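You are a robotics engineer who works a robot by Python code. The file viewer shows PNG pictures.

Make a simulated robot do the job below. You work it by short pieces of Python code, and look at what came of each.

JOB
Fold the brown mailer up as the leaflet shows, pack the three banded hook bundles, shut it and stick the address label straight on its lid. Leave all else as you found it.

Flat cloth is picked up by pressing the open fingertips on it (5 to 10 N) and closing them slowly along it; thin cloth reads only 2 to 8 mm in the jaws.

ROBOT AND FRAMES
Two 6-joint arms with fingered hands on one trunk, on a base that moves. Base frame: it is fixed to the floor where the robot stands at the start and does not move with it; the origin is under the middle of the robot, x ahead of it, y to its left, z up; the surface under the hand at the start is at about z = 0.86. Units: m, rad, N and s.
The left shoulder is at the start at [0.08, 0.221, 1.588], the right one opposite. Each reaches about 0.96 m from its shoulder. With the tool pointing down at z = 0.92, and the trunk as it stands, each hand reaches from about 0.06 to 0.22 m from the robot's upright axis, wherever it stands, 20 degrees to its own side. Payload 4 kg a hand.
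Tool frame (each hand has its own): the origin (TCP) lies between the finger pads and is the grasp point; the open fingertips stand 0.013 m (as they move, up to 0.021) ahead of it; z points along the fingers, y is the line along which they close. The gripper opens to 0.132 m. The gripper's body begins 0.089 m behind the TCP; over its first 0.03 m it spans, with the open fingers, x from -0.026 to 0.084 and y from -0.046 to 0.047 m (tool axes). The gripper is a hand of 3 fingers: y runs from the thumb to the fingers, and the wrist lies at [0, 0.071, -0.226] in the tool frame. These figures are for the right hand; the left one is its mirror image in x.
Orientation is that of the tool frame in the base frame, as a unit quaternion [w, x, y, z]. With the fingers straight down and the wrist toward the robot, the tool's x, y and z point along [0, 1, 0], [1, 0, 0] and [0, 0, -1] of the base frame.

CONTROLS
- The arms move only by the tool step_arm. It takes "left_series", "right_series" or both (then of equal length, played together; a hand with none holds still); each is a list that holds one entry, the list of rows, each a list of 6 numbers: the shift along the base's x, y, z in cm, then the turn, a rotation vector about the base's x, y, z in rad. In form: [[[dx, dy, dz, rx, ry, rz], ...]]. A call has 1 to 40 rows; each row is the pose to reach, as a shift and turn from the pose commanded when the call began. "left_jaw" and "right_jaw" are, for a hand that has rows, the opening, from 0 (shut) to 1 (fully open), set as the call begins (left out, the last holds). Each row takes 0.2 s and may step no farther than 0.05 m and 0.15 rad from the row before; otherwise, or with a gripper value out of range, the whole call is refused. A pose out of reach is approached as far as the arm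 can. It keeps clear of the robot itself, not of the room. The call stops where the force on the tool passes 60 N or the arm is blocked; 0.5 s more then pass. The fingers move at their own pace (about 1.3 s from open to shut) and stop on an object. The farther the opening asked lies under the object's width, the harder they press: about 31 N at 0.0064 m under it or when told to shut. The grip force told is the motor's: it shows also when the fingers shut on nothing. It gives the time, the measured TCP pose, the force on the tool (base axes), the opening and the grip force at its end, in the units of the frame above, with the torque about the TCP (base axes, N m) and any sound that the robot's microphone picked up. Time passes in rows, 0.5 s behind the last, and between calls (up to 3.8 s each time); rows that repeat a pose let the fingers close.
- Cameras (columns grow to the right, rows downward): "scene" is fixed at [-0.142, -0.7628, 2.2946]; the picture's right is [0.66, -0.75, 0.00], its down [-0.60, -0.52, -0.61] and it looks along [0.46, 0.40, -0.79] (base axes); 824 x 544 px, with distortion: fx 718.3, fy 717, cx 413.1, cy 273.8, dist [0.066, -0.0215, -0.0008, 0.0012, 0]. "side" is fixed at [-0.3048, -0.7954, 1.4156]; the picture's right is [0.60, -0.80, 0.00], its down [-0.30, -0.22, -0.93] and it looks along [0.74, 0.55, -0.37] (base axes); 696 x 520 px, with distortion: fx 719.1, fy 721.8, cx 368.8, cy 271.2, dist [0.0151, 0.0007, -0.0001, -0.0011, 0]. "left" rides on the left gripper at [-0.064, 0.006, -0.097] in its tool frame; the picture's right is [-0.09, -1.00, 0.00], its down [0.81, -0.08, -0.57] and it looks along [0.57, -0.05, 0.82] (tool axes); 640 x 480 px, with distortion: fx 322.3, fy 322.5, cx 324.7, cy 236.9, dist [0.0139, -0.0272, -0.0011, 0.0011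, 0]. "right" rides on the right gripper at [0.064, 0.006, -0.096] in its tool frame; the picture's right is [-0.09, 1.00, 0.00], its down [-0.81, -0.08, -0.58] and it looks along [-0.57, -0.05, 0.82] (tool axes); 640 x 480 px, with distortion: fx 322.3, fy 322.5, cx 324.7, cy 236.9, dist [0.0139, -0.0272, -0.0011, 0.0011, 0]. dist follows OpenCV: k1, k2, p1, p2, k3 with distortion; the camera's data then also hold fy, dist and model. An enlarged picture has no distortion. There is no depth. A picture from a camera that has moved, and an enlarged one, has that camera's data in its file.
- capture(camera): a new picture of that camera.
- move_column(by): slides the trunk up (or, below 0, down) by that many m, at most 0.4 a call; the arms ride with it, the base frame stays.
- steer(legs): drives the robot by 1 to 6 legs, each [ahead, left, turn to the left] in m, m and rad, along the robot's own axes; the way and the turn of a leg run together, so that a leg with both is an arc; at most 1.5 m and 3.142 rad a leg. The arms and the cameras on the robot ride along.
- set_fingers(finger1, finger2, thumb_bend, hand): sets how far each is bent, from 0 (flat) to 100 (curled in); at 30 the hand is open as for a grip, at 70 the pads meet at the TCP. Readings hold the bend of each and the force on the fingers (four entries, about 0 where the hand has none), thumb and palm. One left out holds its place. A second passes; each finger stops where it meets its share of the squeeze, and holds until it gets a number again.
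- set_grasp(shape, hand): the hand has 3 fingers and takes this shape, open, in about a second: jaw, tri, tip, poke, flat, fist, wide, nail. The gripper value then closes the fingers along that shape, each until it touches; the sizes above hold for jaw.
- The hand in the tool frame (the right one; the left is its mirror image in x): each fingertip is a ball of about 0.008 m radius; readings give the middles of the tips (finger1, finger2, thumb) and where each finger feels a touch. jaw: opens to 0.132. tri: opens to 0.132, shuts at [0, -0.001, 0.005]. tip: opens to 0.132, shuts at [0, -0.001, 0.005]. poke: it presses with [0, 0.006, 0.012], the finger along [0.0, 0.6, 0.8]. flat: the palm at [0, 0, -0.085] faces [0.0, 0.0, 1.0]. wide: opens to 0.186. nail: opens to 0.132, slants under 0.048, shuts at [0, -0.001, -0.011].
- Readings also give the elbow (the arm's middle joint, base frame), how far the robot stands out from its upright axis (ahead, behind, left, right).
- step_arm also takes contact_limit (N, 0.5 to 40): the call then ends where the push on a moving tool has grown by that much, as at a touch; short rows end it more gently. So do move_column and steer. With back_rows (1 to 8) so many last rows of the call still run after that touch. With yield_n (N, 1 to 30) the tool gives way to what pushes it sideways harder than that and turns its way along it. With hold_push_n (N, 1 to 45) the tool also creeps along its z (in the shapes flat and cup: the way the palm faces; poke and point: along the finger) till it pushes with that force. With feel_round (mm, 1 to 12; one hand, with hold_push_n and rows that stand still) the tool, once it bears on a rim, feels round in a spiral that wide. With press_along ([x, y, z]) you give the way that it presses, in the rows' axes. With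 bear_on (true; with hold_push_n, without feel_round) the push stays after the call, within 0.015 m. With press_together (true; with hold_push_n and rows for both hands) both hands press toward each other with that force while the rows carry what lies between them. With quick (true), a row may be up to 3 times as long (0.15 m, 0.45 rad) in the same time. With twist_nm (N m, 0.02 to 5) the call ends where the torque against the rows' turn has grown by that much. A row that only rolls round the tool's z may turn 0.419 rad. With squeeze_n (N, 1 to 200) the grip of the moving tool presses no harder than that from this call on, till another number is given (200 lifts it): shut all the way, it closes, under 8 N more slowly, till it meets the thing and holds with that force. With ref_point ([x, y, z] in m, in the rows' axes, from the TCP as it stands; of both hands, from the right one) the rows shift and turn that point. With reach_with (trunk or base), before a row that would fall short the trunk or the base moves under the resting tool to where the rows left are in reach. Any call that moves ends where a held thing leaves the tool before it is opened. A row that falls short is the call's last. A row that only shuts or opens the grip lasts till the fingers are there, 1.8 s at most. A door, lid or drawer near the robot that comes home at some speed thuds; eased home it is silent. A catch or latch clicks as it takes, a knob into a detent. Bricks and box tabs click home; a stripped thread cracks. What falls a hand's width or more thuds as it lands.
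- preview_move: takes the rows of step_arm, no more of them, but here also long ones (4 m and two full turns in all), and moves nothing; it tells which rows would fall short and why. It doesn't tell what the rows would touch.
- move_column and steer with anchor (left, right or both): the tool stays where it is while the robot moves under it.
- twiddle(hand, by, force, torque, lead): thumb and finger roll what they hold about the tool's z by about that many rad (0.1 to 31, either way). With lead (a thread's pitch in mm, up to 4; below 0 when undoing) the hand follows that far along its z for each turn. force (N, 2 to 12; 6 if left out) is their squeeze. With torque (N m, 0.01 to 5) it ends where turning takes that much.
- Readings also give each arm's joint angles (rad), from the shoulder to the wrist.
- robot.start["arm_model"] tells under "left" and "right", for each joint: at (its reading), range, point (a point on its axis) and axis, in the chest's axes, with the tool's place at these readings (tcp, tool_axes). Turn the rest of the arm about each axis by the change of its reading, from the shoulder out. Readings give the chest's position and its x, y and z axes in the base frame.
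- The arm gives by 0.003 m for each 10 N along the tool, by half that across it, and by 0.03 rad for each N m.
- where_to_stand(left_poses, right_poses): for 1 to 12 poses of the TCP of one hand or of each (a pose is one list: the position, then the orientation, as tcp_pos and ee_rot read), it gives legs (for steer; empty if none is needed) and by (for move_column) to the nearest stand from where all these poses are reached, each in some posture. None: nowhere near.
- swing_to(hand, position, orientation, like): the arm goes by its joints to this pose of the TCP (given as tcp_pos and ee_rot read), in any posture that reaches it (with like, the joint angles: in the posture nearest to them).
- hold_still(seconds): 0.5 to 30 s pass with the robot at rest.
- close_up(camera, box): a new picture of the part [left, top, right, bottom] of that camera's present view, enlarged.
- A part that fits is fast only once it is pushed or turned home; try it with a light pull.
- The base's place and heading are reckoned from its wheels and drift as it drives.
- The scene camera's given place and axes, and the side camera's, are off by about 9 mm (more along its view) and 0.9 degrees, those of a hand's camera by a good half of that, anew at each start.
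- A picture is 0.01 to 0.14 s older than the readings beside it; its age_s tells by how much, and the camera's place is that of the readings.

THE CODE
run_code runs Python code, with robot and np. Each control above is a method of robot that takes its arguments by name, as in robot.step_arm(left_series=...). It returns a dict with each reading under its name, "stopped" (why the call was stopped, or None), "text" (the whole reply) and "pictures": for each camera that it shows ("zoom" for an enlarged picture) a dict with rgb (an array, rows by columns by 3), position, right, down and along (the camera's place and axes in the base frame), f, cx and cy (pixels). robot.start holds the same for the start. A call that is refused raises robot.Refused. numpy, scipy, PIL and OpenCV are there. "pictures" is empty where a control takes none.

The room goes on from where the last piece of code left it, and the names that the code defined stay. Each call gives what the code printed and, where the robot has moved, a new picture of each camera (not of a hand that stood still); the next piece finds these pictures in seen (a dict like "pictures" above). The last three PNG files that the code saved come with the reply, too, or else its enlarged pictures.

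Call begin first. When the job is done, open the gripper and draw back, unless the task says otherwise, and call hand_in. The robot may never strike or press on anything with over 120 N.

Request:
begin()

```text
The code runs in /workdir/runs/start0.
time: 0.0
left_tcp_pos: [0.628, 0.2685, 0.9847]
left_ee_rot: [-0.001, 0.707, 0.708, 0.0]
left_force: [0.0, -0.5, -0.4]
left_ft_torque: [0.05, 0.01, 0.03]
left_opening: 0.1317
left_grip_force: 0.1
left_shape: jaw
left_bend: [30.0, 30.0, 30.0]
left_finger forces: [0.0, 0.1, 0.0, 0.0, 0.0, 0.0]
left_fingertips: [[-0.0122, 0.0733, 0.005], [0.0118, 0.0739, 0.0053], [0.0, -0.0753, 0.0039]]
left_joint angles: [0.077, 0.913, 0.0, 0.236, -0.051, -1.841, -0.072]
left_elbow: [0.3996, 0.2449, 1.3911]
right_tcp_pos: [0.6498, -0.2436, 1.0304]
right_ee_rot: [-0.001, 0.707, 0.707, 0.0]
right_force: [0.2, 0.2, -0.6]
right_ft_torque: [0.02, 0.02, 0.04]
right_opening: 0.1317
right_grip_force: 0.1
right_shape: jaw
right_bend: [30.0, 30.0, 30.0]
right_finger forces: [0.1, 0.1, 0.0, 0.0, 0.0, 0.0]
right_fingertips: [[0.0119, 0.075, 0.0043], [-0.0121, 0.0736, 0.0052], [-0.0003, -0.0749, 0.003]]
right_joint angles: [0.035, 0.878, 0.0, 0.452, -0.026, -2.026, -0.038]
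right_elbow: [0.3928, -0.2351, 1.3777]
trunk travel left (down, up): [-0.84, 0.0]
robot x, y, heading: [-0.0003, -0.0004, -0.001]
stands out: [0.776, 0.29, 0.309, 0.295]
chest position: [0.0063, -0.0004, 1.5878]
chest axes: [[1.0, 0.0, -0.004], [0.0, 1.0, -0.0001], [0.004, 0.0001, 1.0]]
at 0 s; pictures: scene, right, left, side
```

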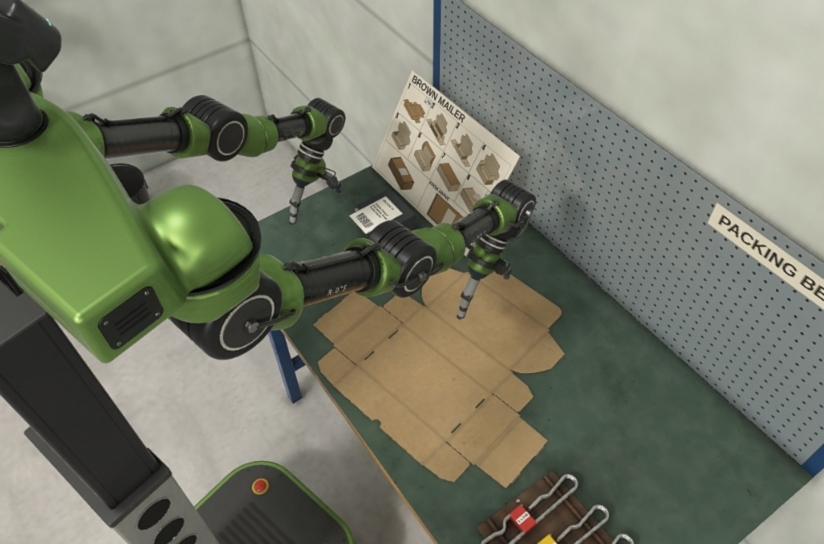

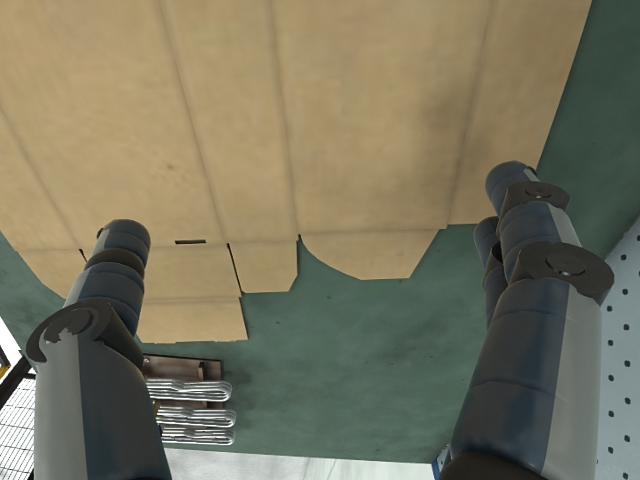

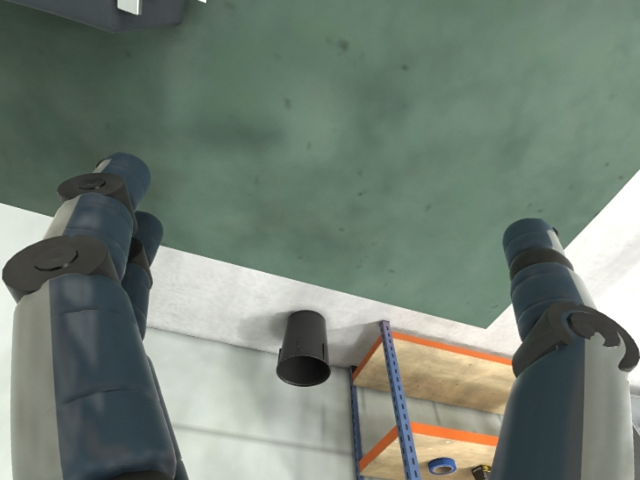

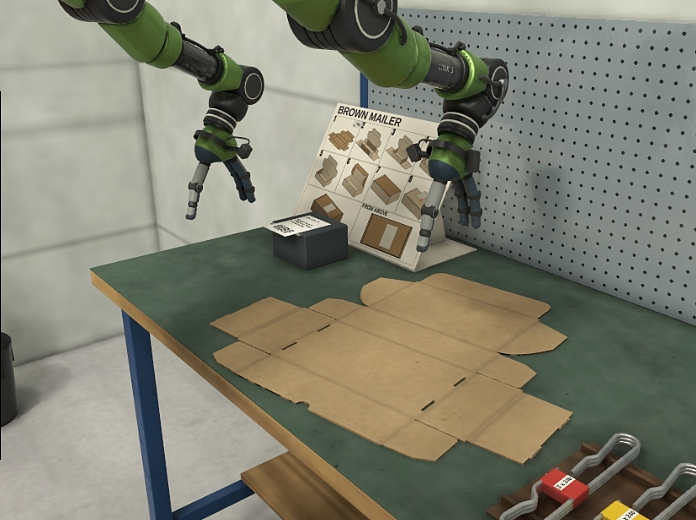

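```python
from PIL import Image
import cv2
def save(p,name):
    Image.fromarray(np.asarray(p['rgb']).astype(np.uint8)).save(name)
r=robot.close_up(camera='scene',box=[365,60,535,235]); save(r['pictures']['zoom'],'a.png')
r=robot.close_up(camera='side',box=[290,95,460,275]); save(r['pictures']['zoom'],'b.png')
print(r['text']); print(r['pictures']['zoom'].keys(), r['pictures']['zoom']['rgb'].shape)
print(robot.start.keys()); print(robot.start['arm_model'])
print({k:{kk:vv for kk,vv in v.items() if kk!='rgb'} for k,v in robot.start['pictures'].items()})
```

```text
2.89 times; it has an f, cx and cy of its own
dict_keys(['position', 'right', 'down', 'along', 'f', 'cx', 'cy', 'age_s', 'rgb']) (517, 696, 3)
dict_keys(['stopped', 'text', 'time', 'left_tcp_pos', 'left_ee_rot', 'left_force', 'left_ft_torque', 'left_opening', 'left_grip_force', 'left_shape', 'left_bend', 'left_finger forces', 'left_fingertips', 'left_joint angles', 'left_elbow', 'right_tcp_pos', 'right_ee_rot', 'right_force', 'right_ft_torque', 'right_opening', 'right_grip_force', 'right_shape', 'right_bend', 'right_finger forces', 'right_fingertips', 'right_joint angles', 'right_elbow', 'trunk travel left (down, up)', 'robot x, y, heading', 'stands out', 'chest position', 'chest axes', 'pictures', 'arm_model'])
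{'left': {'at': [0.07592, 0.91263, 0.0, 0.23492, -0.05044, -1.8415, -0.07191], 'range': [[-1.8675, 1.8675], [-1.15192, 2.16421], [0.0, 0.0], [0.03491, 2.56563], [-2.86234, 2.86234], [-2.00713, 2.00713], [-3.00197, 3.00197]], 'point': [[0.0733, 0.2207, 0.1041], [0.0737, 0.2207, 0.0005], [0.1627, 0.2275, -0.068], [0.3934, 0.245, -0.1976], [0.4777, 0.2514, -0.2769], [0.6895, 0.2675, -0.3716], [0.6448, 0.2675, -0.4255]], 'axis': [[-0.004, -0.0001, 1.0], [0.0759, -0.9971, 0.0002], [0.0, 0.0, 0.0], [0.0759, -0.9971, 0.0002], [-0.9107, -0.0692, 0.4072], [0.0554, -0.9974, -0.0458], [0.6379, 0.0, 0.7701]], 'slides': [False, False, False, False, False, False, False], 'tcp': [0.6202, 0.2675, -0.5976], 'tool_axes': [[0.0, 1.0, 0.0], [1.0, 0.0, 0.0064], [0.0064, 0.0, -1.0]]}, 'right': {'at': [0.0356, 0.87808, 0.0, 0.45239, -0.02531, -2.0258, -0.0384], 'range': [[-1.8675, 1.8675], [-1.15192, 2.16421], [0.0, 0.0], [0.03491, 2.56563], [-2.86234, 2.86234], [-2.00713, 2.00713], [-3.00197, 3.00197]], 'point': [[0.0733, -0.221, 0.104], [0.0737, -0.2209, 0.0004], [0.1605, -0.224, -0.0711], [0.3871, -0.2321, -0.2086], [0.4846, -0.2355, -0.2712], [0.7105, -0.2435, -0.3256], [0.6659, -0.2435, -0.3795]], 'axis': [[0.004, 0.0001, -1.0], [-0.0356, -0.9994, -0.0002], [0.0, 0.0, 0.0], [-0.0356, -0.9994, -0.0002], [0.9716, -0.0345, -0.2342], [-0.0296, -0.9993, 0.0245], [-0.6379, 0.0001, -0.7701]], 'slides': [False, False, False, False, False, False, False], 'tcp': [0.6412, -0.2435, -0.5517], 'tool_axes': [[0.0, 1.0, 0.0001], [1.0, 0.0, 0.0064], [0.0064, 0.0001, -1.0]]}}
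{'scene': {'position': array([-0.142 , -0.7628,  2.2946]), 'right': array([ 0.6564, -0.7544,  0.    ]), 'down': array([-0.5986, -0.5209, -0.6085]), 'along': array([ 0.4591,  0.3995, -0.7935]), 'f': 718.3, 'cx': 413.1, 'cy': 273.8, 'fy': 717.0, 'dist': array([ 0.066 , -0.0215, -0.0008,  0.0012,  0.    ]), 'model': 'radial', 'age_s': 0.103}, 'right': {'position': array([ 0.6566, -0.1798,  1.1267]), 'right': array([ 0.9958, -0.0916, -0.0015]), 'down': array([-0.074 , -0.814 ,  0.5762]), 'along': array([-0.054 , -0.5736, -0.8174]), 'f': 322.3, 'cx': 324.7, 'cy': 236.9, 'fy': 322.5, 'dist': array([ 0.0139, -0.0272, -0.0011,  0.0011,  0.    ]), 'model': 'radial', 'age_s': 0.02}, 'left': {'position': array([0.6337, 0.2044, 1.0818]), 'right': array([-0.9959, -0.0907,  0.0015]), 'down': array([-0.0735,  0.8158,  0.5736]), 'along': array([-0.0533,  0.5712, -0.8191]), 'f': 322.3, 'cx': 324.7, 'cy': 236.9, 'fy': 322.5, 'dist': array([ 0.0139, -0.0272, -0.0011,  0.0011,  0.    ]), 'model': 'radial', 'age_s': 0.024}, 'side': {'position': array([-0.3048, -0.7954,  1.4156]), 'right': array([ 0.5968, -0.8024,  0.    ]), 'down': array([-0.2984, -0.2219, -0.9283]), 'along': array([ 0.7449,  0.554 , -0.3719]), 'f': 719.1, 'cx': 368.8, 'cy': 271.2, 'fy': 721.8, 'dist': array([ 0.0151,  0.0007, -0.0001, -0.0011,  0.    ]), 'model': 'radial', 'age_s': 0.099}}
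at 0 s; pictures: a.png, b.png
```

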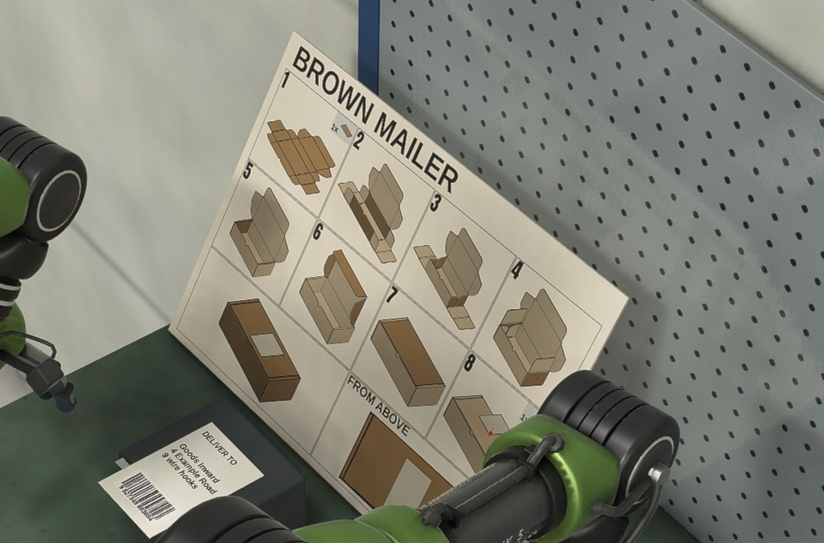

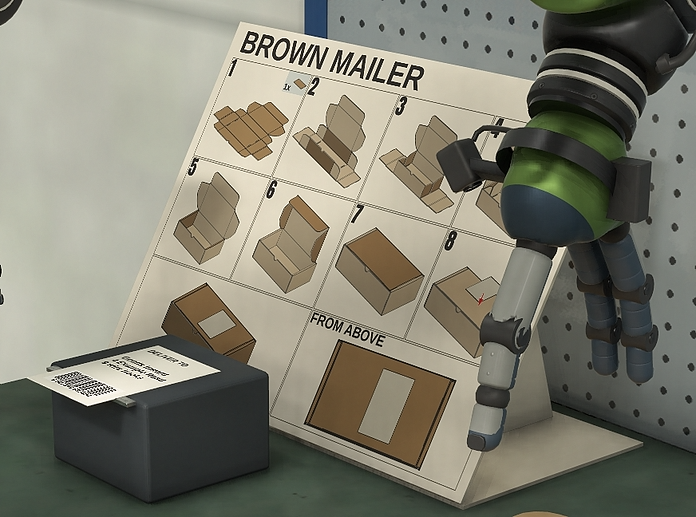

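```python
r=robot.close_up(camera='side',box=[325,110,425,180]); save(r['pictures']['zoom'],'a.png')
r=robot.close_up(camera='scene',box=[395,85,480,160]); save(r['pictures']['zoom'],'b.png')
r=robot.close_up(camera='scene',box=[435,120,520,200]); save(r['pictures']['zoom'],'c.png')
```

```text
at 0 s; pictures: a.png, b.png, c.png
```

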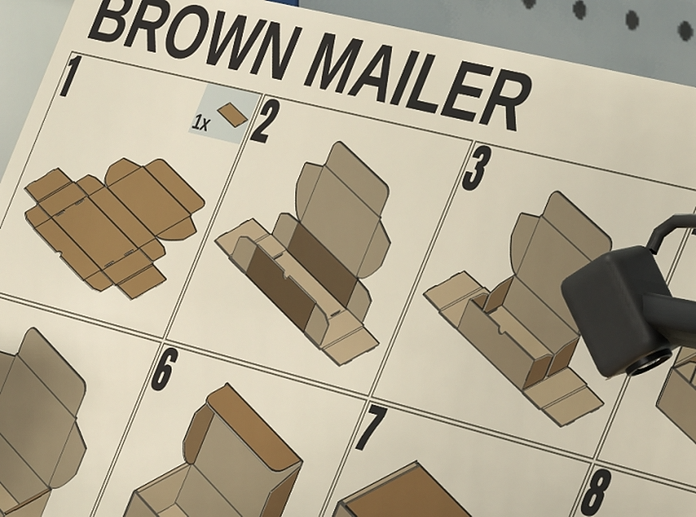

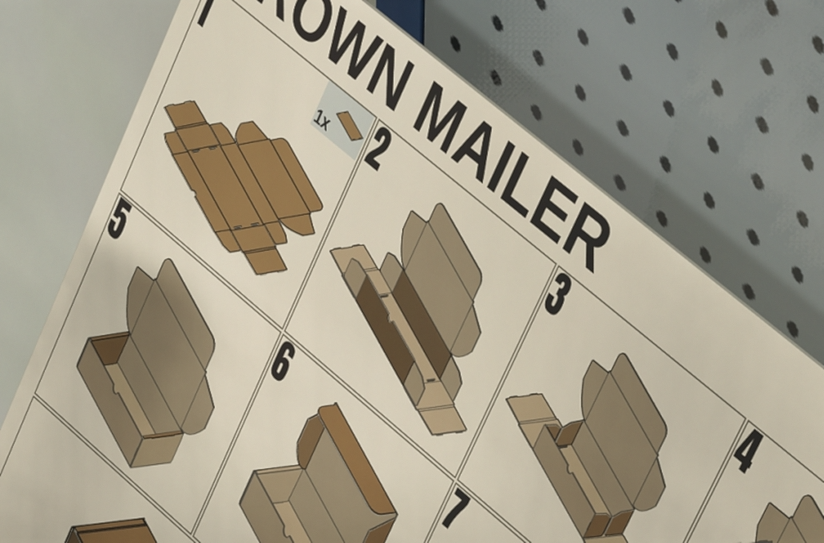

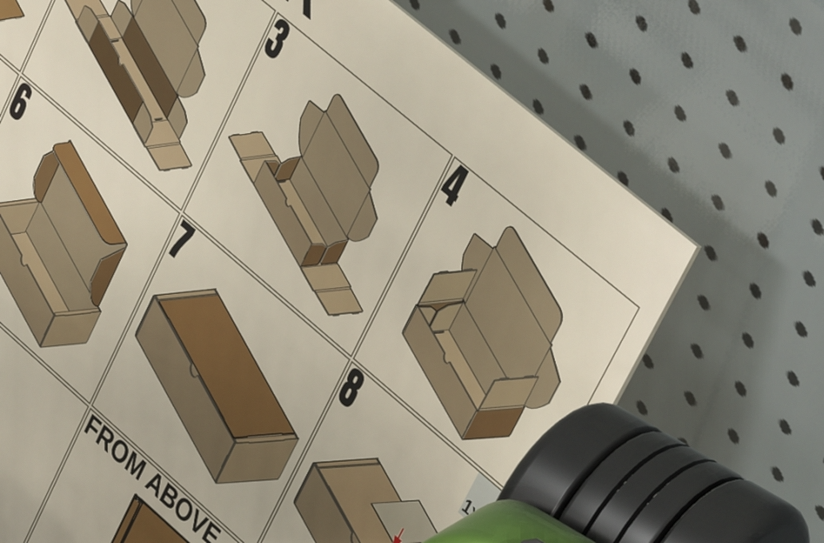

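```python
from scipy.spatial.transform import Rotation as Rot
np.set_printoptions(precision=4,suppress=True,linewidth=160)
def camK(p):
    K=np.array([[p['f'],0,p['cx']],[0,p.get('fy',p['f']),p['cy']],[0,0,1.]])
    d=np.array(p.get('dist',np.zeros(5)),float)
    R=np.array([p['right'],p['down'],p['along']],float)
    return K,d,R,np.array(p['position'],float)
def proj(p,P):
    K,d,R,c=camK(p); P=np.atleast_2d(np.array(P,float))
    X=(P-c)@R.T
    x=X[:,0]/X[:,2]; y=X[:,1]/X[:,2]; r2=x*x+y*y
    r2c=np.minimum(r2,2.0)
    k=1+d[0]*r2c+d[1]*r2c**2
    xd=x*k+2*d[2]*x*y+d[3]*(r2+2*x*x); yd=y*k+d[2]*(r2+2*y*y)+2*d[3]*x*y
    uv=np.stack([K[0,0]*xd+K[0,2],K[1,1]*yd+K[1,2]],1)
    uv[X[:,2]<=0.01]=-1e4
    return uv
def ray(p,uv):
    K,d,R,c=camK(p)
    n=cv2.undistortPoints(np.array(uv,float).reshape(-1,1,2),K,d).reshape(-1,2)
    v=np.c_[n,np.ones(len(n))]@R
    return c,v/np.linalg.norm(v,axis=1)[:,None]
def bp(p,uv,z):
    c,v=ray(p,uv); t=(z-c[2])/v[:,2]
    return c+v*t[:,None]
def tri(obs):
    A=np.zeros((3,3));b=np.zeros(3);L=[]
    for p,uv in obs:
        c,v=ray(p,[uv]);v=v[0];M=np.eye(3)-np.outer(v,v);A+=M;b+=M@c;L.append((c,M))
    X=np.linalg.solve(A,b)
    return X,[float(np.linalg.norm(M@(X-c))) for c,M in L]
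def ortho(p,x0,x1,y0,y1,z,res=0.001,grid=0.05,name=None):
    # picture: up = +x, left = +y
    xs=np.arange(x1,x0,-res); ys=np.arange(y1,y0,-res)
    Y,X=np.meshgrid(ys,xs)
    uv=proj(p,np.c_[X.ravel(),Y.ravel(),np.full(X.size,z)]).astype(np.float32)
    im=cv2.remap(np.asarray(p['rgb']).astype(np.uint8),uv[:,0].reshape(X.shape),uv[:,1].reshape(X.shape),cv2.INTER_CUBIC)
    im=np.ascontiguousarray(im)
    if grid:
        for gx in np.arange(np.ceil(x0/grid)*grid,x1,grid):
            r=int(round((x1-gx)/res)); cv2.line(im,(0,r),(12,r),(255,255,0),1); cv2.putText(im,'%.2f'%gx,(14,r+4),0,0.4,(255,255,0),1)
            for gy in np.arange(np.ceil(y0/grid)*grid,y1,grid):
                c=int(round((y1-gy)/res)); cv2.drawMarker(im,(c,r),(0,255,255),cv2.MARKER_CROSS,5,1)
        for gy in np.arange(np.ceil(y0/grid)*grid,y1,grid):
            c=int(round((y1-gy)/res)); cv2.line(im,(c,0),(c,10),(255,255,0),1); cv2.putText(im,'%.2f'%gy,(c-16,22),0,0.4,(255,255,0),1)
    if name: Image.fromarray(im).save(name)
    return im
S0=robot.start['pictures']
ortho(S0['scene'],0.25,1.05,-0.8,0.4,0.86,name='a.png')
ortho(S0['side'],0.25,1.05,-0.8,0.4,0.86,name='b.png')
r=robot.close_up(camera='side',box=[310,145,420,225]); save(r['pictures']['zoom'],'c.png')
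```

```text
at 0 s; pictures: a.png, b.png, c.png
```

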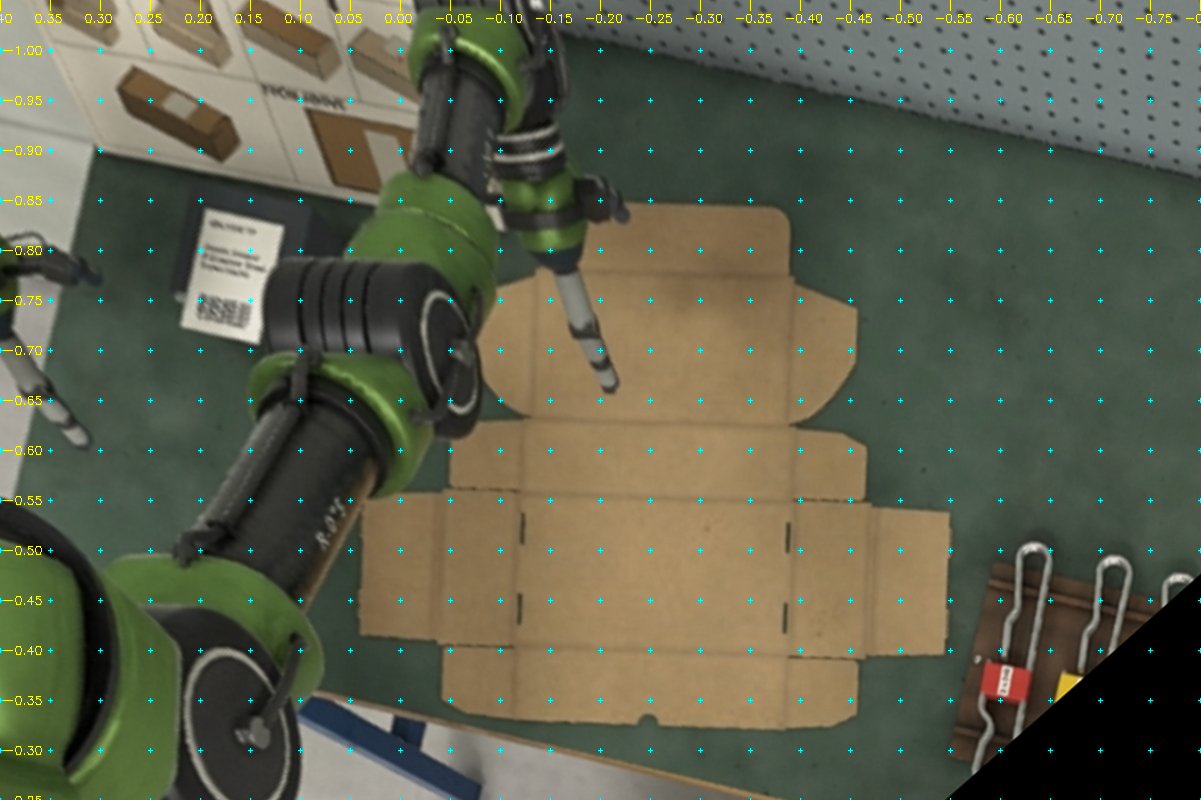

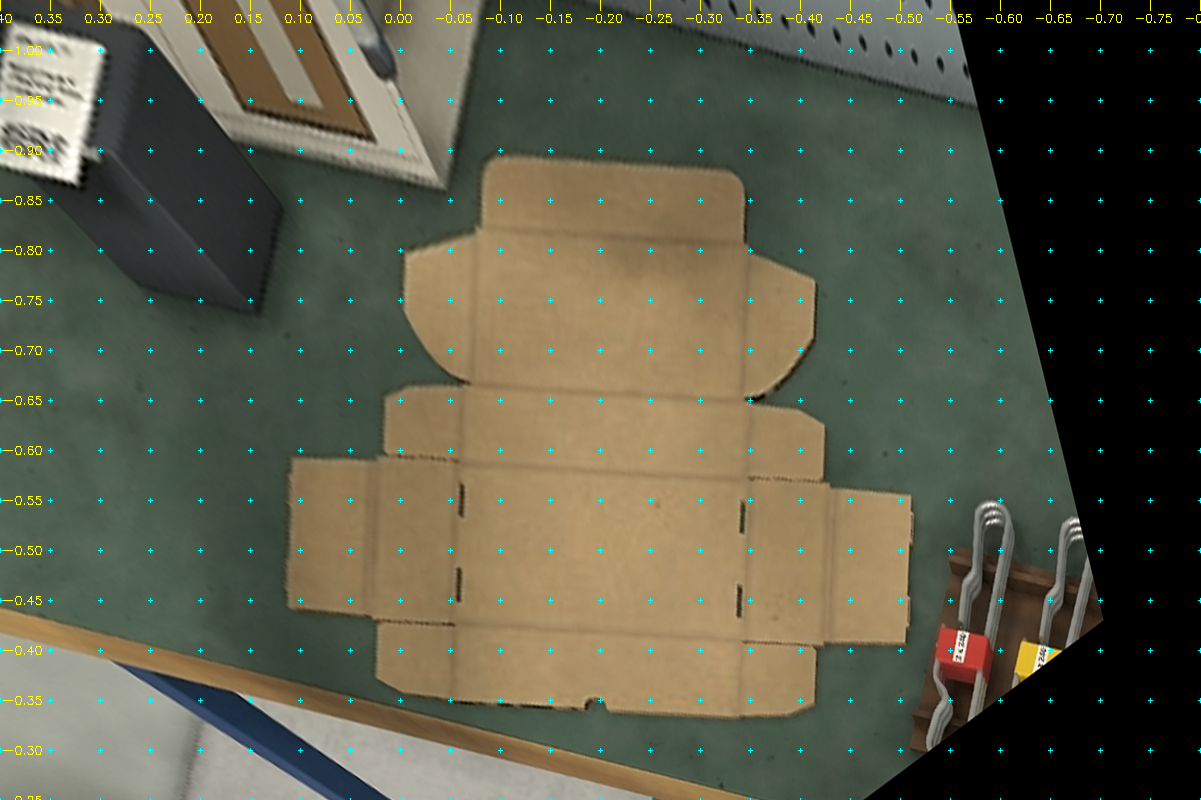

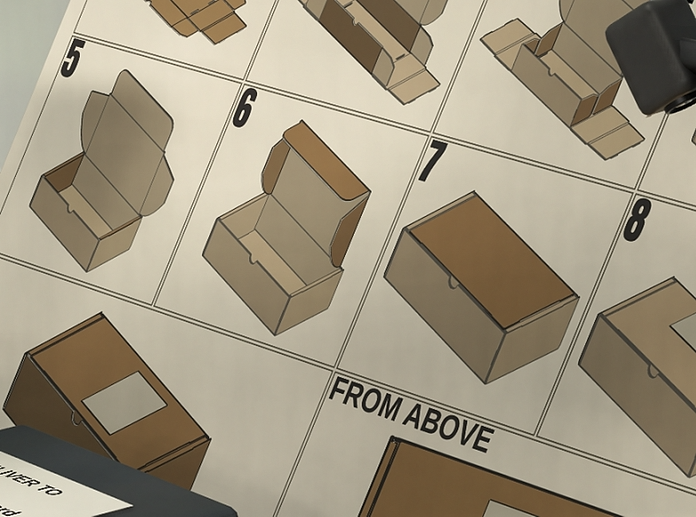

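```python
import time, os
print(os.cpu_count())
AM=robot.start['arm_model']
def q2R(q): return Rot.from_quat([q[1],q[2],q[3],q[0]]).as_matrix()
def R2q(R):
    q=Rot.from_matrix(R).as_quat(); return [float(q[3]),float(q[0]),float(q[1]),float(q[2])]
def rv(v): return cv2.Rodrigues(np.array(v,float))[0]
def fk_ch(h,q,full=False):
    m=AM[h]; R=np.eye(3); t=np.zeros(3); pts=[];axs=[]
    for i in range(7):
        a=np.array(m['axis'][i]); p=np.array(m['point'][i])
        pts.append(R@p+t); axs.append(R@a)
        if i==2: continue
        Ri=rv(a/np.linalg.norm(a)*(q[i]-m['at'][i]))
        t=t+R@(p-Ri@p); R=R@Ri
    P=R@np.array(m['tcp'])+t; A=R@np.array(m['tool_axes']).T
    return (P,A,np.array(pts),np.array(axs)) if full else (P,A)
st=robot.start
for h in ('left','right'):
    P,A=fk_ch(h,st[h+'_joint angles']); C=np.array(st['chest axes']).T
    print(C@P+st['chest position'],st[h+'_tcp_pos']); print(C@A, q2R(st[h+'_ee_rot']))
r=robot.close_up(camera='side',box=[480,400,696,520]); save(r['pictures']['zoom'],'a.png')
r=robot.close_up(camera='side',box=[255,195,365,280]); save(r['pictures']['zoom'],'b.png')
r=robot.close_up(camera='side',box=[190,290,450,480]); save(r['pictures']['zoom'],'c.png')
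```

```text
2
[0.6248 0.2678 0.9881] [0.628, 0.2685, 0.9847]
[[-0.0008  1.      0.0043]
 [ 1.      0.0008  0.0005]
 [ 0.0005  0.0043 -1.    ]] [[-0.0014  1.     -0.0014]
 [ 1.      0.0014  0.0014]
 [ 0.0014 -0.0014 -1.    ]]
[ 0.6451 -0.2438  1.0334] [0.6498, -0.2436, 1.0304]
[[-0.0005  1.      0.0017]
 [ 1.      0.0005 -0.0009]
 [-0.0009  0.0017 -1.    ]] [[ 0.      1.     -0.0014]
 [ 1.      0.      0.0014]
 [ 0.0014 -0.0014 -1.    ]]
at 0 s; pictures: a.png, b.png, c.png
```

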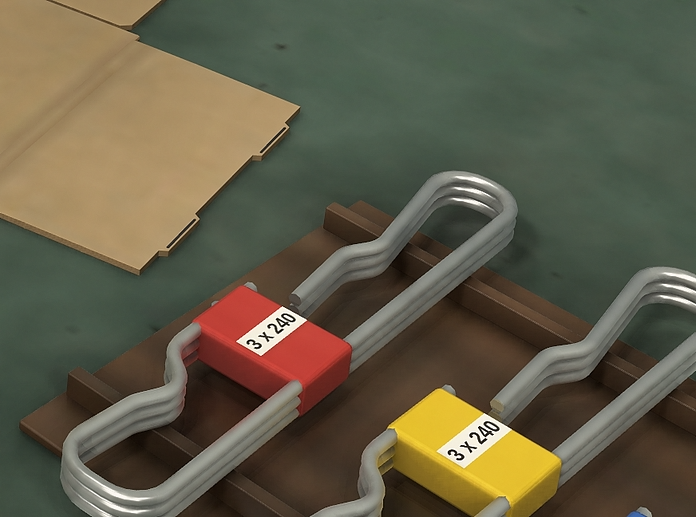

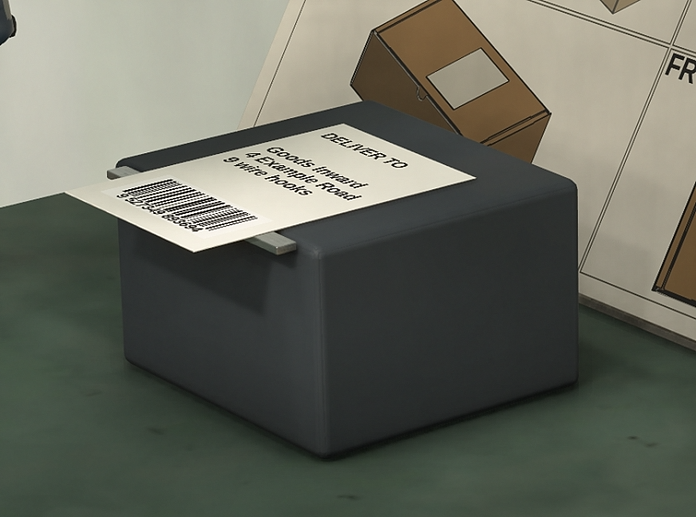

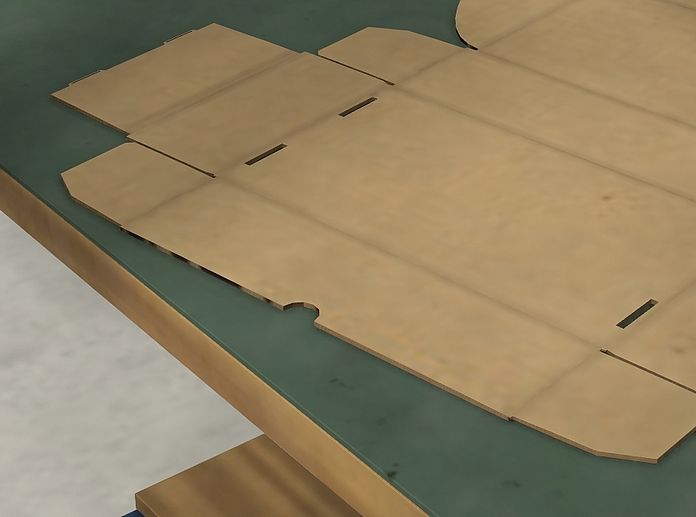

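```python
sc,sd=S0['scene'],S0['side']
print('leg foot',bp(sc,[[295,402]],0.0))
print('table edge scene',bp(sc,[[300,352],[432,540]],0.86),'side',bp(sd,[[91,268],[390,519]],0.86))
for z in (0.15,0.2,0.25,0.3,0.4,0.5): print(z,'shelf',bp(sd,[[241,472],[300,519],[282,453]],z).round(3).tolist(),'base',bp(sc,[[245,462],[280,464],[350,525],[200,505]],z).round(3).tolist())
r=robot.close_up(camera='scene',box=[150,320,480,544]); save(r['pictures']['zoom'],'a.png')
r=robot.close_up(camera='side',box=[60,250,420,520]); save(r['pictures']['zoom'],'b.png')
```

```text
leg foot [[0.4806 0.3319 0.    ]]
table edge scene [[ 0.3431  0.0071  0.86  ]
 [ 0.2183 -0.4977  0.86  ]] side [[ 0.4754  0.5095  0.86  ]
 [ 0.2268 -0.4297  0.86  ]]
0.15 shelf [[0.813, 0.48, 0.15], [0.77, 0.222, 0.15], [0.945, 0.448, 0.15]] base [[0.197, 0.226, 0.15], [0.263, 0.139, 0.15], [0.271, -0.156, 0.15], [0.021, 0.225, 0.15]]
0.2 shelf [[0.769, 0.43, 0.2], [0.727, 0.182, 0.2], [0.896, 0.399, 0.2]] base [[0.189, 0.203, 0.2], [0.254, 0.118, 0.2], [0.261, -0.171, 0.2], [0.017, 0.202, 0.2]]
0.25 shelf [[0.725, 0.379, 0.25], [0.685, 0.141, 0.25], [0.846, 0.35, 0.25]] base [[0.181, 0.18, 0.25], [0.244, 0.097, 0.25], [0.252, -0.185, 0.25], [0.013, 0.179, 0.25]]
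0.3 shelf [[0.681, 0.329, 0.3], [0.642, 0.101, 0.3], [0.797, 0.301, 0.3]] base [[0.173, 0.157, 0.3], [0.235, 0.076, 0.3], [0.242, -0.199, 0.3], [0.01, 0.156, 0.3]]
0.4 shelf [[0.592, 0.228, 0.4], [0.557, 0.021, 0.4], [0.698, 0.202, 0.4]] base [[0.157, 0.111, 0.4], [0.216, 0.034, 0.4], [0.223, -0.227, 0.4], [0.002, 0.11, 0.4]]
0.5 shelf [[0.504, 0.127, 0.5], [0.473, -0.06, 0.5], [0.6, 0.104, 0.5]] base [[0.141, 0.065, 0.5], [0.197, -0.008, 0.5], [0.203, -0.255, 0.5], [-0.006, 0.064, 0.5]]
at 0 s; pictures: a.png, b.png
```

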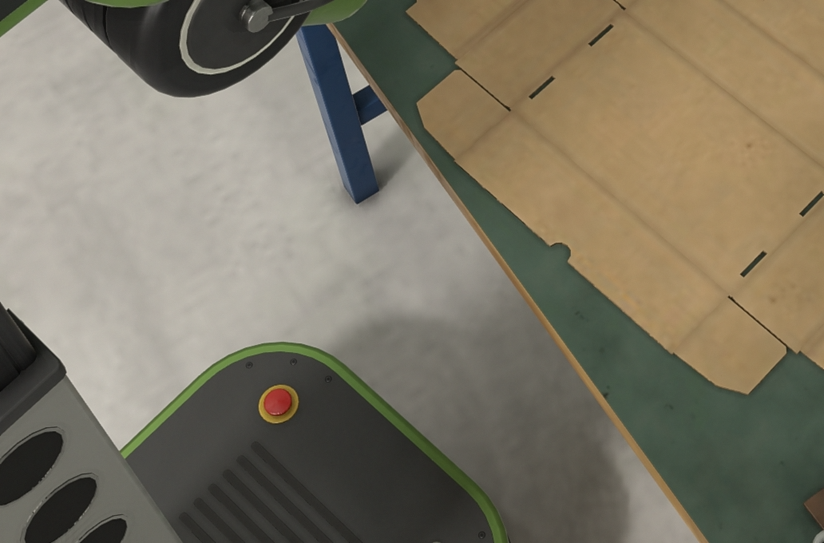

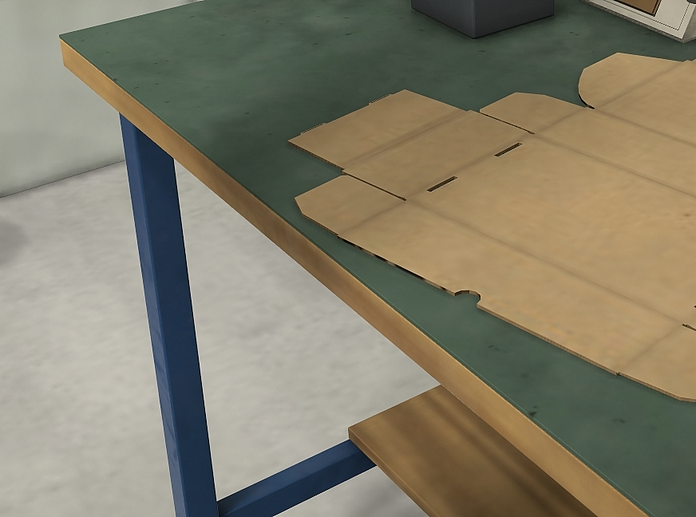

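```python
Z0={}
for h in ('left','right'):
    P,A,pts,axs=fk_ch(h,np.zeros(7),True)
    print(h,P,'\n',A,'\n',pts,'\n',axs)
    Z0[h]=(P,A,pts,axs)
```

```text
left [ 0.1681  0.2208 -0.9344] 
 [[-0.0001  0.7635  0.6458]
 [ 1.     -0.0001  0.0002]
 [ 0.0002  0.6458 -0.7635]] 
 [[ 0.0733  0.2207  0.1041]
 [ 0.0737  0.2207  0.0005]
 [ 0.0741  0.2208 -0.112 ]
 [ 0.1131  0.2207 -0.3743]
 [ 0.0755  0.2208 -0.484 ]
 [ 0.0764  0.2208 -0.7165]
 [ 0.0766  0.2208 -0.7866]] 
 [[-0.004  -0.0001  1.    ]
 [ 0.0001 -1.     -0.0001]
 [ 0.      0.      0.    ]
 [ 0.0001 -1.     -0.0001]
 [-0.0039 -0.0001  1.    ]
 [ 0.0001 -1.     -0.0001]
 [-0.0039 -0.0002  1.    ]]
right [ 0.1683 -0.2208 -0.9345] 
 [[-0.0002  0.7635  0.6459]
 [ 1.      0.      0.0003]
 [ 0.0002  0.6459 -0.7635]] 
 [[ 0.0733 -0.221   0.104 ]
 [ 0.0737 -0.2209  0.0004]
 [ 0.0741 -0.2209 -0.1121]
 [ 0.1131 -0.221  -0.3744]
 [ 0.0756 -0.2209 -0.484 ]
 [ 0.0765 -0.2208 -0.7165]
 [ 0.0768 -0.2208 -0.7865]] 
 [[ 0.004   0.0001 -1.    ]
 [-0.     -1.     -0.0001]
 [ 0.      0.      0.    ]
 [-0.     -1.     -0.0001]
 [ 0.0039  0.0001 -1.    ]
 [ 0.0001 -1.     -0.0001]
 [ 0.004   0.0002 -1.    ]]
at 0 s; pictures: none, as the robot has not moved
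```

```python
LIM=np.array(AM['left']['range'])[[0,1,3,4,5,6]]
def Rz(a): c,s=np.cos(a),np.sin(a); return np.array([[c,-s,0],[s,c,0],[0,0,1.]])
def Ry(a): c,s=np.cos(a),np.sin(a); return np.array([[c,0,s],[0,1,0],[-s,0,c]])
def Rx(a): c,s=np.cos(a),np.sin(a); return np.array([[1,0,0],[0,c,-s],[0,s,c]])
a40=np.radians(40)
A0=np.array([[0,1,0],[np.cos(a40),0,np.sin(a40)],[np.sin(a40),0,-np.cos(a40)]]).T
WT=np.array([0,0.071,-0.226])
U=np.array([0.038,-0.375]);F=np.array([-0.038,-0.342]);lu=np.hypot(*U);lf=np.hypot(*F)
au=np.arctan2(U[0],-U[1]); af=np.arctan2(F[0],-F[1])
ST=dict(robot.start)
def ik(h,P,R,base=None,zs=None):
    s=1 if h=='left' else -1
    b=np.array(ST['robot x, y, heading'] if base is None else base,float)
    zs=ST['chest position'][2] if zs is None else zs
    Rb=Rz(b[2]); P=Rb.T@(np.array(P)-[b[0],b[1],0]); R=Rb.T@R
    W=P+R@WT-np.array([0.08,0.221*s,zs])
    out=[]
    yaw=np.arctan2(W[1],W[0]); r=np.hypot(W[0],W[1]); d=np.hypot(r,W[2])
    if d>lu+lf-1e-4 or d<0.1: return out
    g=np.arccos((d*d-lu*lu-lf*lf)/(2*lu*lf)); q4=g+au-af
    q2=np.arctan2(r,-W[2])-np.arctan2(lf*np.sin(g),lu+lf*np.cos(g))-au
    M=(Rz(yaw)@Ry(-q2-q4)).T@R@A0.T   # = Rz(s q5) Ry(-q6) Rz(s q7)
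    for sg in (1,-1):
        be=sg*np.arccos(np.clip(M[2,2],-1,1))
        al=np.arctan2(sg*M[1,2],sg*M[0,2]); ga=np.arctan2(sg*M[2,1],-sg*M[2,0])
        q=np.array([s*yaw,q2,q4,s*al,-be,s*ga])
        out.append((float(np.min(np.minimum(q-LIM[:,0],LIM[:,1]-q))),q))
    return out
def ori(z,y):
    z=np.array(z,float); z/=np.linalg.norm(z); y=np.array(y,float); y=y-z*(y@z); y/=np.linalg.norm(y)
    return np.array([np.cross(y,z),y,z]).T
def down(yawdeg,tilt=0,side=0):
    # tool y points along heading yawdeg; tilt>0 swings the fingers (z) toward +y of the tool
    a=np.radians(yawdeg)
    return ori([0,0,-1],[np.cos(a),np.sin(a),0])@Rx(-np.radians(tilt))@Ry(np.radians(side))
for h in ('left','right'): print(ik(h,ST[h+'_tcp_pos'],q2R(ST[h+'_ee_rot'])),ST[h+'_joint angles'])
for zs in (1.58,1.45,1.3):
  for h,P in (('left',[0.49,-0.15,0.88]),('right',[0.49,-0.35,0.88])):
    for base in ([0,0,0],[0,-0.2,0]):
      print(zs,h,base)
      for tilt in (-30,0,30,60):
        row=[]
        for yw in range(-180,180,30):
            s=ik(h,P,down(yw,tilt),base,zs)
            row.append('%5.2f'%s[0][0] if s else '  -- ')
        print('   tilt',tilt,'\t',' '.join(row))
```

```text
[] [0.077, 0.913, 0.0, 0.236, -0.051, -1.841, -0.072]
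[] [0.035, 0.878, 0.0, 0.452, -0.026, -2.026, -0.038]
1.58 left [0, 0, 0]
   tilt -30 	  0.71   --    --    --    --    --    --    --    --   0.59  0.96  0.99
   tilt 0 	  0.76  0.43   --    --    --    --    --    --   0.26  0.72  0.45  0.27
   tilt 30 	   --    --   0.35  0.66  0.59  0.58  0.67  0.44   --    --    --    -- 
   tilt 60 	   --    --    --   0.67  0.99  1.01  0.77   --    --    --    --    -- 
1.58 left [0, -0.2, 0]
   tilt -30 	  1.02  0.80  0.41   --    --    --    --    --    --   0.58  1.09  0.97
   tilt 0 	  0.53  0.92  0.59  0.34  0.18  0.12  0.14  0.25  0.46  0.75  0.87  0.09
   tilt 30 	  0.24  0.74  0.70  0.58  0.49  0.44  0.46  0.53  0.64  0.76  0.48 -0.02
   tilt 60 	   --    --   0.31  0.81  0.96  0.99  1.03  0.87  0.73   --    --    -- 
1.58 right [0, 0, 0]
   tilt -30 	  0.96  0.88  0.43   --    --    --    --    --    --   0.49  0.97  0.95
   tilt 0 	  0.40  0.96  0.63  0.35  0.17  0.08  0.09  0.19  0.39  0.68  0.98  0.25
   tilt 30 	  0.15  0.65  0.71  0.59  0.49  0.44  0.44  0.51  0.61  0.73  0.57  0.07
   tilt 60 	   --    --   0.34  0.77  0.92  0.96  0.97  0.89  0.76   --    --    -- 
1.58 right [0, -0.2, 0]
   tilt -30 	  0.90  0.94  0.81  0.38   --    --    --    --    --   0.21  0.51  1.01
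   tilt 0 	  0.17  0.47  0.93  0.59  0.32  0.13  0.05  0.06  0.18  0.40  0.70  0.92
   tilt 30 	  0.02  0.19  0.69  0.68  0.57  0.48  0.43  0.44  0.51  0.61  0.72  0.52
   tilt 60 	   --    --    --   0.59  0.77  0.93  0.92  0.95  0.86  0.74   --    -- 
1.45 left [0, 0, 0]
   tilt -30 	  0.86  0.48   --    --    --    --    --    --   0.40  0.87  0.81  0.60
   tilt 0 	  0.76  0.51  0.24  0.05 -0.02 -0.03  0.03  0.20  0.46  0.74  0.27  0.14
   tilt 30 	  0.55  0.51  0.36  0.24  0.15  0.15  0.22  0.34  0.48  0.61  0.16  0.06
   tilt 60 	   --    --   0.53  0.59  0.71  0.72  0.62  0.53   --    --    --    -- 
1.45 left [0, -0.2, 0]
   tilt -30 	  0.75  0.68  0.21 -0.14 -0.21   --    --  -0.24  0.02  0.43  0.83  0.42
   tilt 0 	  0.37  0.60  0.29 -0.01 -0.23 -0.34 -0.30 -0.13  0.14  0.45  0.65  0.03
   tilt 30 	  0.21  0.40  0.31  0.20  0.10  0.05  0.07  0.15  0.25  0.36  0.44 -0.03
   tilt 60 	  0.13  0.33  0.32  0.41  0.58  0.70  0.67  0.49  0.35  0.31  0.33   -- 
1.45 right [0, 0, 0]
   tilt -30 	  0.70  0.76  0.26 -0.11 -0.32   --    --  -0.30 -0.06  0.33  0.83  0.69
   tilt 0 	  0.26  0.65  0.33  0.03 -0.22 -0.35 -0.34 -0.18  0.07  0.38  0.69  0.15
   tilt 30 	  0.13  0.40  0.31  0.21  0.11  0.05  0.06  0.12  0.22  0.33  0.41  0.05
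   tilt 60 	  0.08  0.30  0.29  0.37  0.55  0.67  0.69  0.51  0.35  0.29  0.31  0.01
1.45 right [0, -0.2, 0]
   tilt -30 	  0.61  0.69  0.69  0.21 -0.15 -0.37 -0.38 -0.40 -0.32 -0.04  0.36  0.78
   tilt 0 	  0.09  0.32  0.61  0.29 -0.01 -0.25 -0.38 -0.35 -0.18  0.09  0.40  0.70
   tilt 30 	  0.01  0.17  0.38  0.30  0.19  0.10  0.05  0.06  0.13  0.23  0.33  0.41
   tilt 60 	 -0.02  0.11  0.26  0.28  0.38  0.56  0.64  0.67  0.49  0.33  0.26  0.27
1.3 left [0, 0, 0]
   tilt -30 	  0.77  0.32 -0.07   --    --    --    --  -0.13  0.24  0.68  0.38  0.23
   tilt 0 	  0.44  0.20 -0.07 -0.33 -0.50 -0.51 -0.37 -0.12  0.15  0.40  0.17  0.07
   tilt 30 	  0.21  0.10 -0.03 -0.16 -0.25 -0.26 -0.18 -0.06  0.08  0.20  0.13  0.05
   tilt 60 	   --   0.12  0.11  0.19  0.28  0.29  0.21  0.12  0.11  0.26   --    -- 
1.3 left [0, -0.2, 0]
   tilt -30 	  0.35  0.51  0.07 -0.31 -0.65 -0.88 -0.79 -0.48 -0.12  0.29  0.44  0.12
   tilt 0 	  0.23  0.25 -0.02 -0.31 -0.58 -0.75 -0.68 -0.44 -0.16  0.12  0.36 -0.02
   tilt 30 	  0.06 -0.00 -0.10 -0.22 -0.32 -0.38 -0.36 -0.27 -0.16 -0.05  0.04 -0.03
   tilt 60 	 -0.11 -0.11 -0.09  0.01  0.16  0.28  0.23  0.07 -0.05 -0.11 -0.11 -0.10
1.3 right [0, 0, 0]
   tilt -30 	  0.30  0.47  0.13 -0.26 -0.61 -0.89 -0.85 -0.55 -0.20  0.20  0.44  0.28
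   tilt 0 	  0.15  0.28  0.01 -0.27 -0.55 -0.75 -0.73 -0.51 -0.23  0.06  0.31  0.07
   tilt 30 	  0.05 -0.00 -0.10 -0.21 -0.32 -0.39 -0.38 -0.30 -0.19 -0.08  0.01  0.04
   tilt 60 	 -0.14 -0.14 -0.11 -0.03  0.12  0.27  0.25  0.09 -0.05 -0.12 -0.14 -0.14
1.3 right [0, -0.2, 0]
   tilt -30 	  0.22  0.28  0.46  0.08 -0.30 -0.65 -0.93 -0.85 -0.53 -0.17  0.22  0.38
   tilt 0 	  0.02  0.19  0.24 -0.02 -0.31 -0.59 -0.78 -0.73 -0.50 -0.21  0.07  0.32
   tilt 30 	 -0.00  0.03 -0.03 -0.12 -0.23 -0.34 -0.40 -0.39 -0.30 -0.19 -0.08 -0.00
   tilt 60 	 -0.17 -0.17 -0.16 -0.13 -0.03  0.13  0.25  0.25  0.07 -0.07 -0.15 -0.17
at 0 s; pictures: none, as the robot has not moved
```

```python
from scipy.spatial.transform import Slerp
CMD={}
def upd(r):
    for k,v in r.items():
        if k not in ('pictures',): ST[k]=v
    return r
def pose(h): return np.array(ST[h+'_tcp_pos'],float),q2R(ST[h+'_ee_rot'])
def sync(h=None):
    for k in ([h] if h else ['left','right']): CMD[k]=pose(k)
sync()
def rang(Ra,Rb): return float(np.linalg.norm(Rot.from_matrix(Rb@Ra.T).as_rotvec()))
def lerp(a,b,t):
    v=Rot.from_matrix(b[1]@a[1].T).as_rotvec()
    return (a[0]+(b[0]-a[0])*t, Rot.from_rotvec(v*t).as_matrix()@a[1])
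def brief(h=None):
    for k in ([h] if h else ['left','right']):
        P,R=pose(k)
        print(k[0].upper(),'p',P,'z',R[:,2].round(2),'y',R[:,1].round(2),'F',ST[k+'_force'],'op',ST[k+'_opening'],'fing',ST[k+'_finger forces'])
def expand(ways,step,rstep,hold=0):
    hs=list(ways); n=max(len(w) for w in ways.values()); out={h:[] for h in hs}; cur={h:CMD[h] for h in hs}
    for i in range(n):
        tg={}
        for h in hs:
            w=ways[h][min(i,len(ways[h])-1)]
            tg[h]=(cur[h][0] if w[0] is None else np.array(w[0],float), cur[h][1] if w[1] is None else w[1])
        m=max(1,*[int(np.ceil(max(np.linalg.norm(tg[h][0]-cur[h][0])/step,rang(cur[h][1],tg[h][1])/rstep)-1e-6)) for h in hs])
        for h in hs: out[h]+=[lerp(cur[h],tg[h],(j+1)/m) for j in range(m)]
        cur=tg
    for h in hs: out[h]+=[out[h][-1]]*hold
    return out
def rows(h,ps):
    P0,R0=CMD[h]
    return [[*map(float,(p-P0)*100),*map(float,Rot.from_matrix(R@R0.T).as_rotvec())] for p,R in ps]
def notes(r):
    keys=[k for k in r if k not in robot.start]
    ls=[l for l in r['text'].split('\n') if l.split(':')[0] not in robot.start]
    return ' | '.join(ls)
def mv(L=None,R=None,step=0.03,rstep=0.12,hold=0,quiet=False,**kw):
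    ways={}
    if L is not None: ways['left']=L if isinstance(L,list) else [L]
    if R is not None: ways['right']=R if isinstance(R,list) else [R]
    ex=expand(ways,step,rstep,hold); n=len(next(iter(ex.values()))); i=0
    while i<n:
        m=min(40,n-i)
        while m>1 and any(rang(CMD[h][1],p[1])>2.9 for h in ex for p in ex[h][i:i+m]): m-=1
        a={h+'_series':[rows(h,ex[h][i:i+m])] for h in ex}
        r=upd(robot.step_arm(**a,**kw)); nt=notes(r)
        if nt and not quiet: print('  >',nt)
        bad=False
        for h in ex:
            CMD[h]=ex[h][i+m-1]; P,Rm=pose(h)
            e=np.linalg.norm(P-CMD[h][0]); er=rang(Rm,CMD[h][1])
            if r['stopped'] or 'hold_push_n' in kw or 'yield_n' in kw: sync(h)
            elif e>0.012 or er>0.08:
                print('  ! %s off by %.4f m %.3f rad'%(h,e,er)); sync(h); bad=True
        if r['stopped'] or bad:
            if r['stopped'] and not quiet: print('  stopped:',r['stopped'])
            break
        i+=m
    return r
def chk(h,ps):
    ex=expand({h:ps if isinstance(ps,list) else [ps]},0.03,0.12)[h]
    q=np.array(ST[h+'_joint angles'])[[0,1,3,4,5,6]]; worst=9; jump=0
    for p,R in ex:
        s=ik(h,p,R)
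        if not s: print(h,'unreachable',p); return False
        m,qq=min(s,key=lambda t:np.abs(t[1]-q).sum()); jump=max(jump,np.abs(qq-q).max()); q=qq; worst=min(worst,m)
    print(h,'margin %.2f jump %.2f end'%(worst,jump),q.round(2)); return worst>0
def cap(c): 
    return robot.capture(camera=c)['pictures'][c]
r=mv(L=([0.52,0.27,1.08],down(0,25)),R=([0.52,-0.22,1.08],down(0,25))); brief()
print(r['text'])
r=upd(robot.steer(legs=[[0,-0.2,0]])); sync(); print(r['text'])
```

```text
> left hand out of reach, approached as far as the arm can: row 1 (row 1: joint 5 at its end (1 is at the shoulder); short by 0.021 m and 0.052 rad) | right hand out of reach, approached as far as the arm can: row 1 (row 1: joint 5 at its end (1 is at the shoulder); short by 0.028 m and 0.087 rad) | left joints allow a turn about the tool's z of: [2.967, -3.142] | right joints allow a turn about the tool's z of: [2.967, -2.967]
  ! left off by 0.1332 m 0.408 rad
  ! right off by 0.1409 m 0.439 rad
L p [0.6192 0.2672 0.9912] z [ 0.03 -0.   -1.  ] y [ 1.   -0.    0.03] F [-0.1, 0.3, 0.0] op 0.1317 fing [0.0, 0.1, 0.1, 0.0, 0.1, 0.0]
R p [ 0.6497 -0.2433  1.0302] z [-0.  0. -1.] y [ 1.  0. -0.] F [0.3, 0.1, 0.7] op 0.1317 fing [0.0, 0.0, 0.0, 0.0, 0.0, 0.0]
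time: 1.4
left_tcp_pos: [0.6192, 0.2672, 0.9912]
left_ee_rot: [0.011, 0.708, 0.706, 0.009]
left_force: [-0.1, 0.3, 0.0]
left_ft_torque: [0.0, -0.02, 0.03]
left_opening: 0.1317
left_grip_force: 0.0
left_shape: jaw
left_bend: [30.0, 30.0, 30.0]
left_finger forces: [0.0, 0.1, 0.1, 0.0, 0.1, 0.0]
left_fingertips: [[-0.0122, 0.0733, 0.005], [0.0118, 0.0739, 0.0053], [0.0, -0.0753, 0.0039]]
left_joint angles: [0.079, 0.721, 0.0, 0.632, -0.052, -2.021, -0.086]
left_elbow: [0.3574, 0.2412, 1.3302]
left hand out of reach, approached as far as the arm can: row 1 (row 1: joint 5 at its end (1 is at the shoulder); short by 0.021 m and 0.052 rad)
right_tcp_pos: [0.6497, -0.2433, 1.0302]
right_ee_rot: [-0.001, 0.707, 0.707, -0.001]
right_force: [0.3, 0.1, 0.7]
right_ft_torque: [-0.01, 0.0, 0.02]
right_opening: 0.1317
right_grip_force: 0.1
right_shape: jaw
right_bend: [30.0, 30.0, 30.0]
right_finger forces: [0.0, 0.0, 0.0, 0.0, 0.0, 0.0]
right_fingertips: [[0.0119, 0.075, 0.0043], [-0.0121, 0.0736, 0.0052], [-0.0003, -0.0749, 0.003]]
right_joint angles: [0.035, 0.888, 0.0, 0.429, -0.024, -2.014, -0.038]
right_elbow: [0.3957, -0.2334, 1.3787]
right hand out of reach, approached as far as the arm can: row 1 (row 1: joint 5 at its end (1 is at the shoulder); short by 0.028 m and 0.087 rad)
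left joints allow a turn about the tool's z of: [2.967, -3.142]
right joints allow a turn about the tool's z of: [2.967, -2.967]
trunk travel left (down, up): [-0.84, 0.0]
robot x, y, heading: [-0.0003, -0.0004, -0.001]
stands out: [0.777, 0.29, 0.311, 0.295]
chest position: [0.0065, -0.0012, 1.5886]
chest axes: [[1.0, 0.0, -0.0038], [0.0, 1.0, -0.0001], [0.0038, 0.0001, 1.0]]
time: 4.0
left_tcp_pos: [0.6198, 0.0687, 0.9904]
left_ee_rot: [0.011, 0.708, 0.706, 0.008]
left_force: [-0.2, -0.1, 0.1]
left_ft_torque: [-0.01, 0.0, -0.01]
left_opening: 0.1317
left_grip_force: 0.0
left_shape: jaw
left_bend: [30.0, 30.0, 30.0]
left_finger forces: [0.1, 0.0, 0.0, 0.1, 0.1, 0.1]
left_fingertips: [[-0.0122, 0.0733, 0.005], [0.0118, 0.0739, 0.0053], [0.0, -0.0753, 0.0039]]
left_joint angles: [0.079, 0.723, 0.0, 0.63, -0.052, -2.019, -0.086]
left_elbow: [0.3584, 0.0456, 1.3292]
right_tcp_pos: [0.6495, -0.4417, 1.0298]
right_ee_rot: [-0.001, 0.707, 0.707, -0.001]
right_force: [0.7, 0.0, 0.3]
right_ft_torque: [0.0, -0.02, 0.03]
right_opening: 0.1317
right_grip_force: 0.0
right_shape: jaw
right_bend: [30.0, 30.0, 30.0]
right_finger forces: [0.0, 0.0, 0.0, 0.0, 0.1, 0.0]
right_fingertips: [[0.0119, 0.075, 0.0043], [-0.0121, 0.0736, 0.0052], [-0.0003, -0.0749, 0.003]]
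right_joint angles: [0.035, 0.888, 0.0, 0.428, -0.024, -2.014, -0.038]
right_elbow: [0.3949, -0.4321, 1.381]
trunk travel left (down, up): [-0.841, -0.001]
robot x, y, heading: [0.0028, -0.1992, -0.005]
stands out: [0.777, 0.29, 0.311, 0.294]
chest position: [0.0062, -0.1973, 1.588]
chest axes: [[1.0, -0.0001, -0.0039], [0.0001, 1.0, -0.0008], [0.0039, 0.0008, 1.0]]
at 4 s; pictures: scene, right, left, side
```

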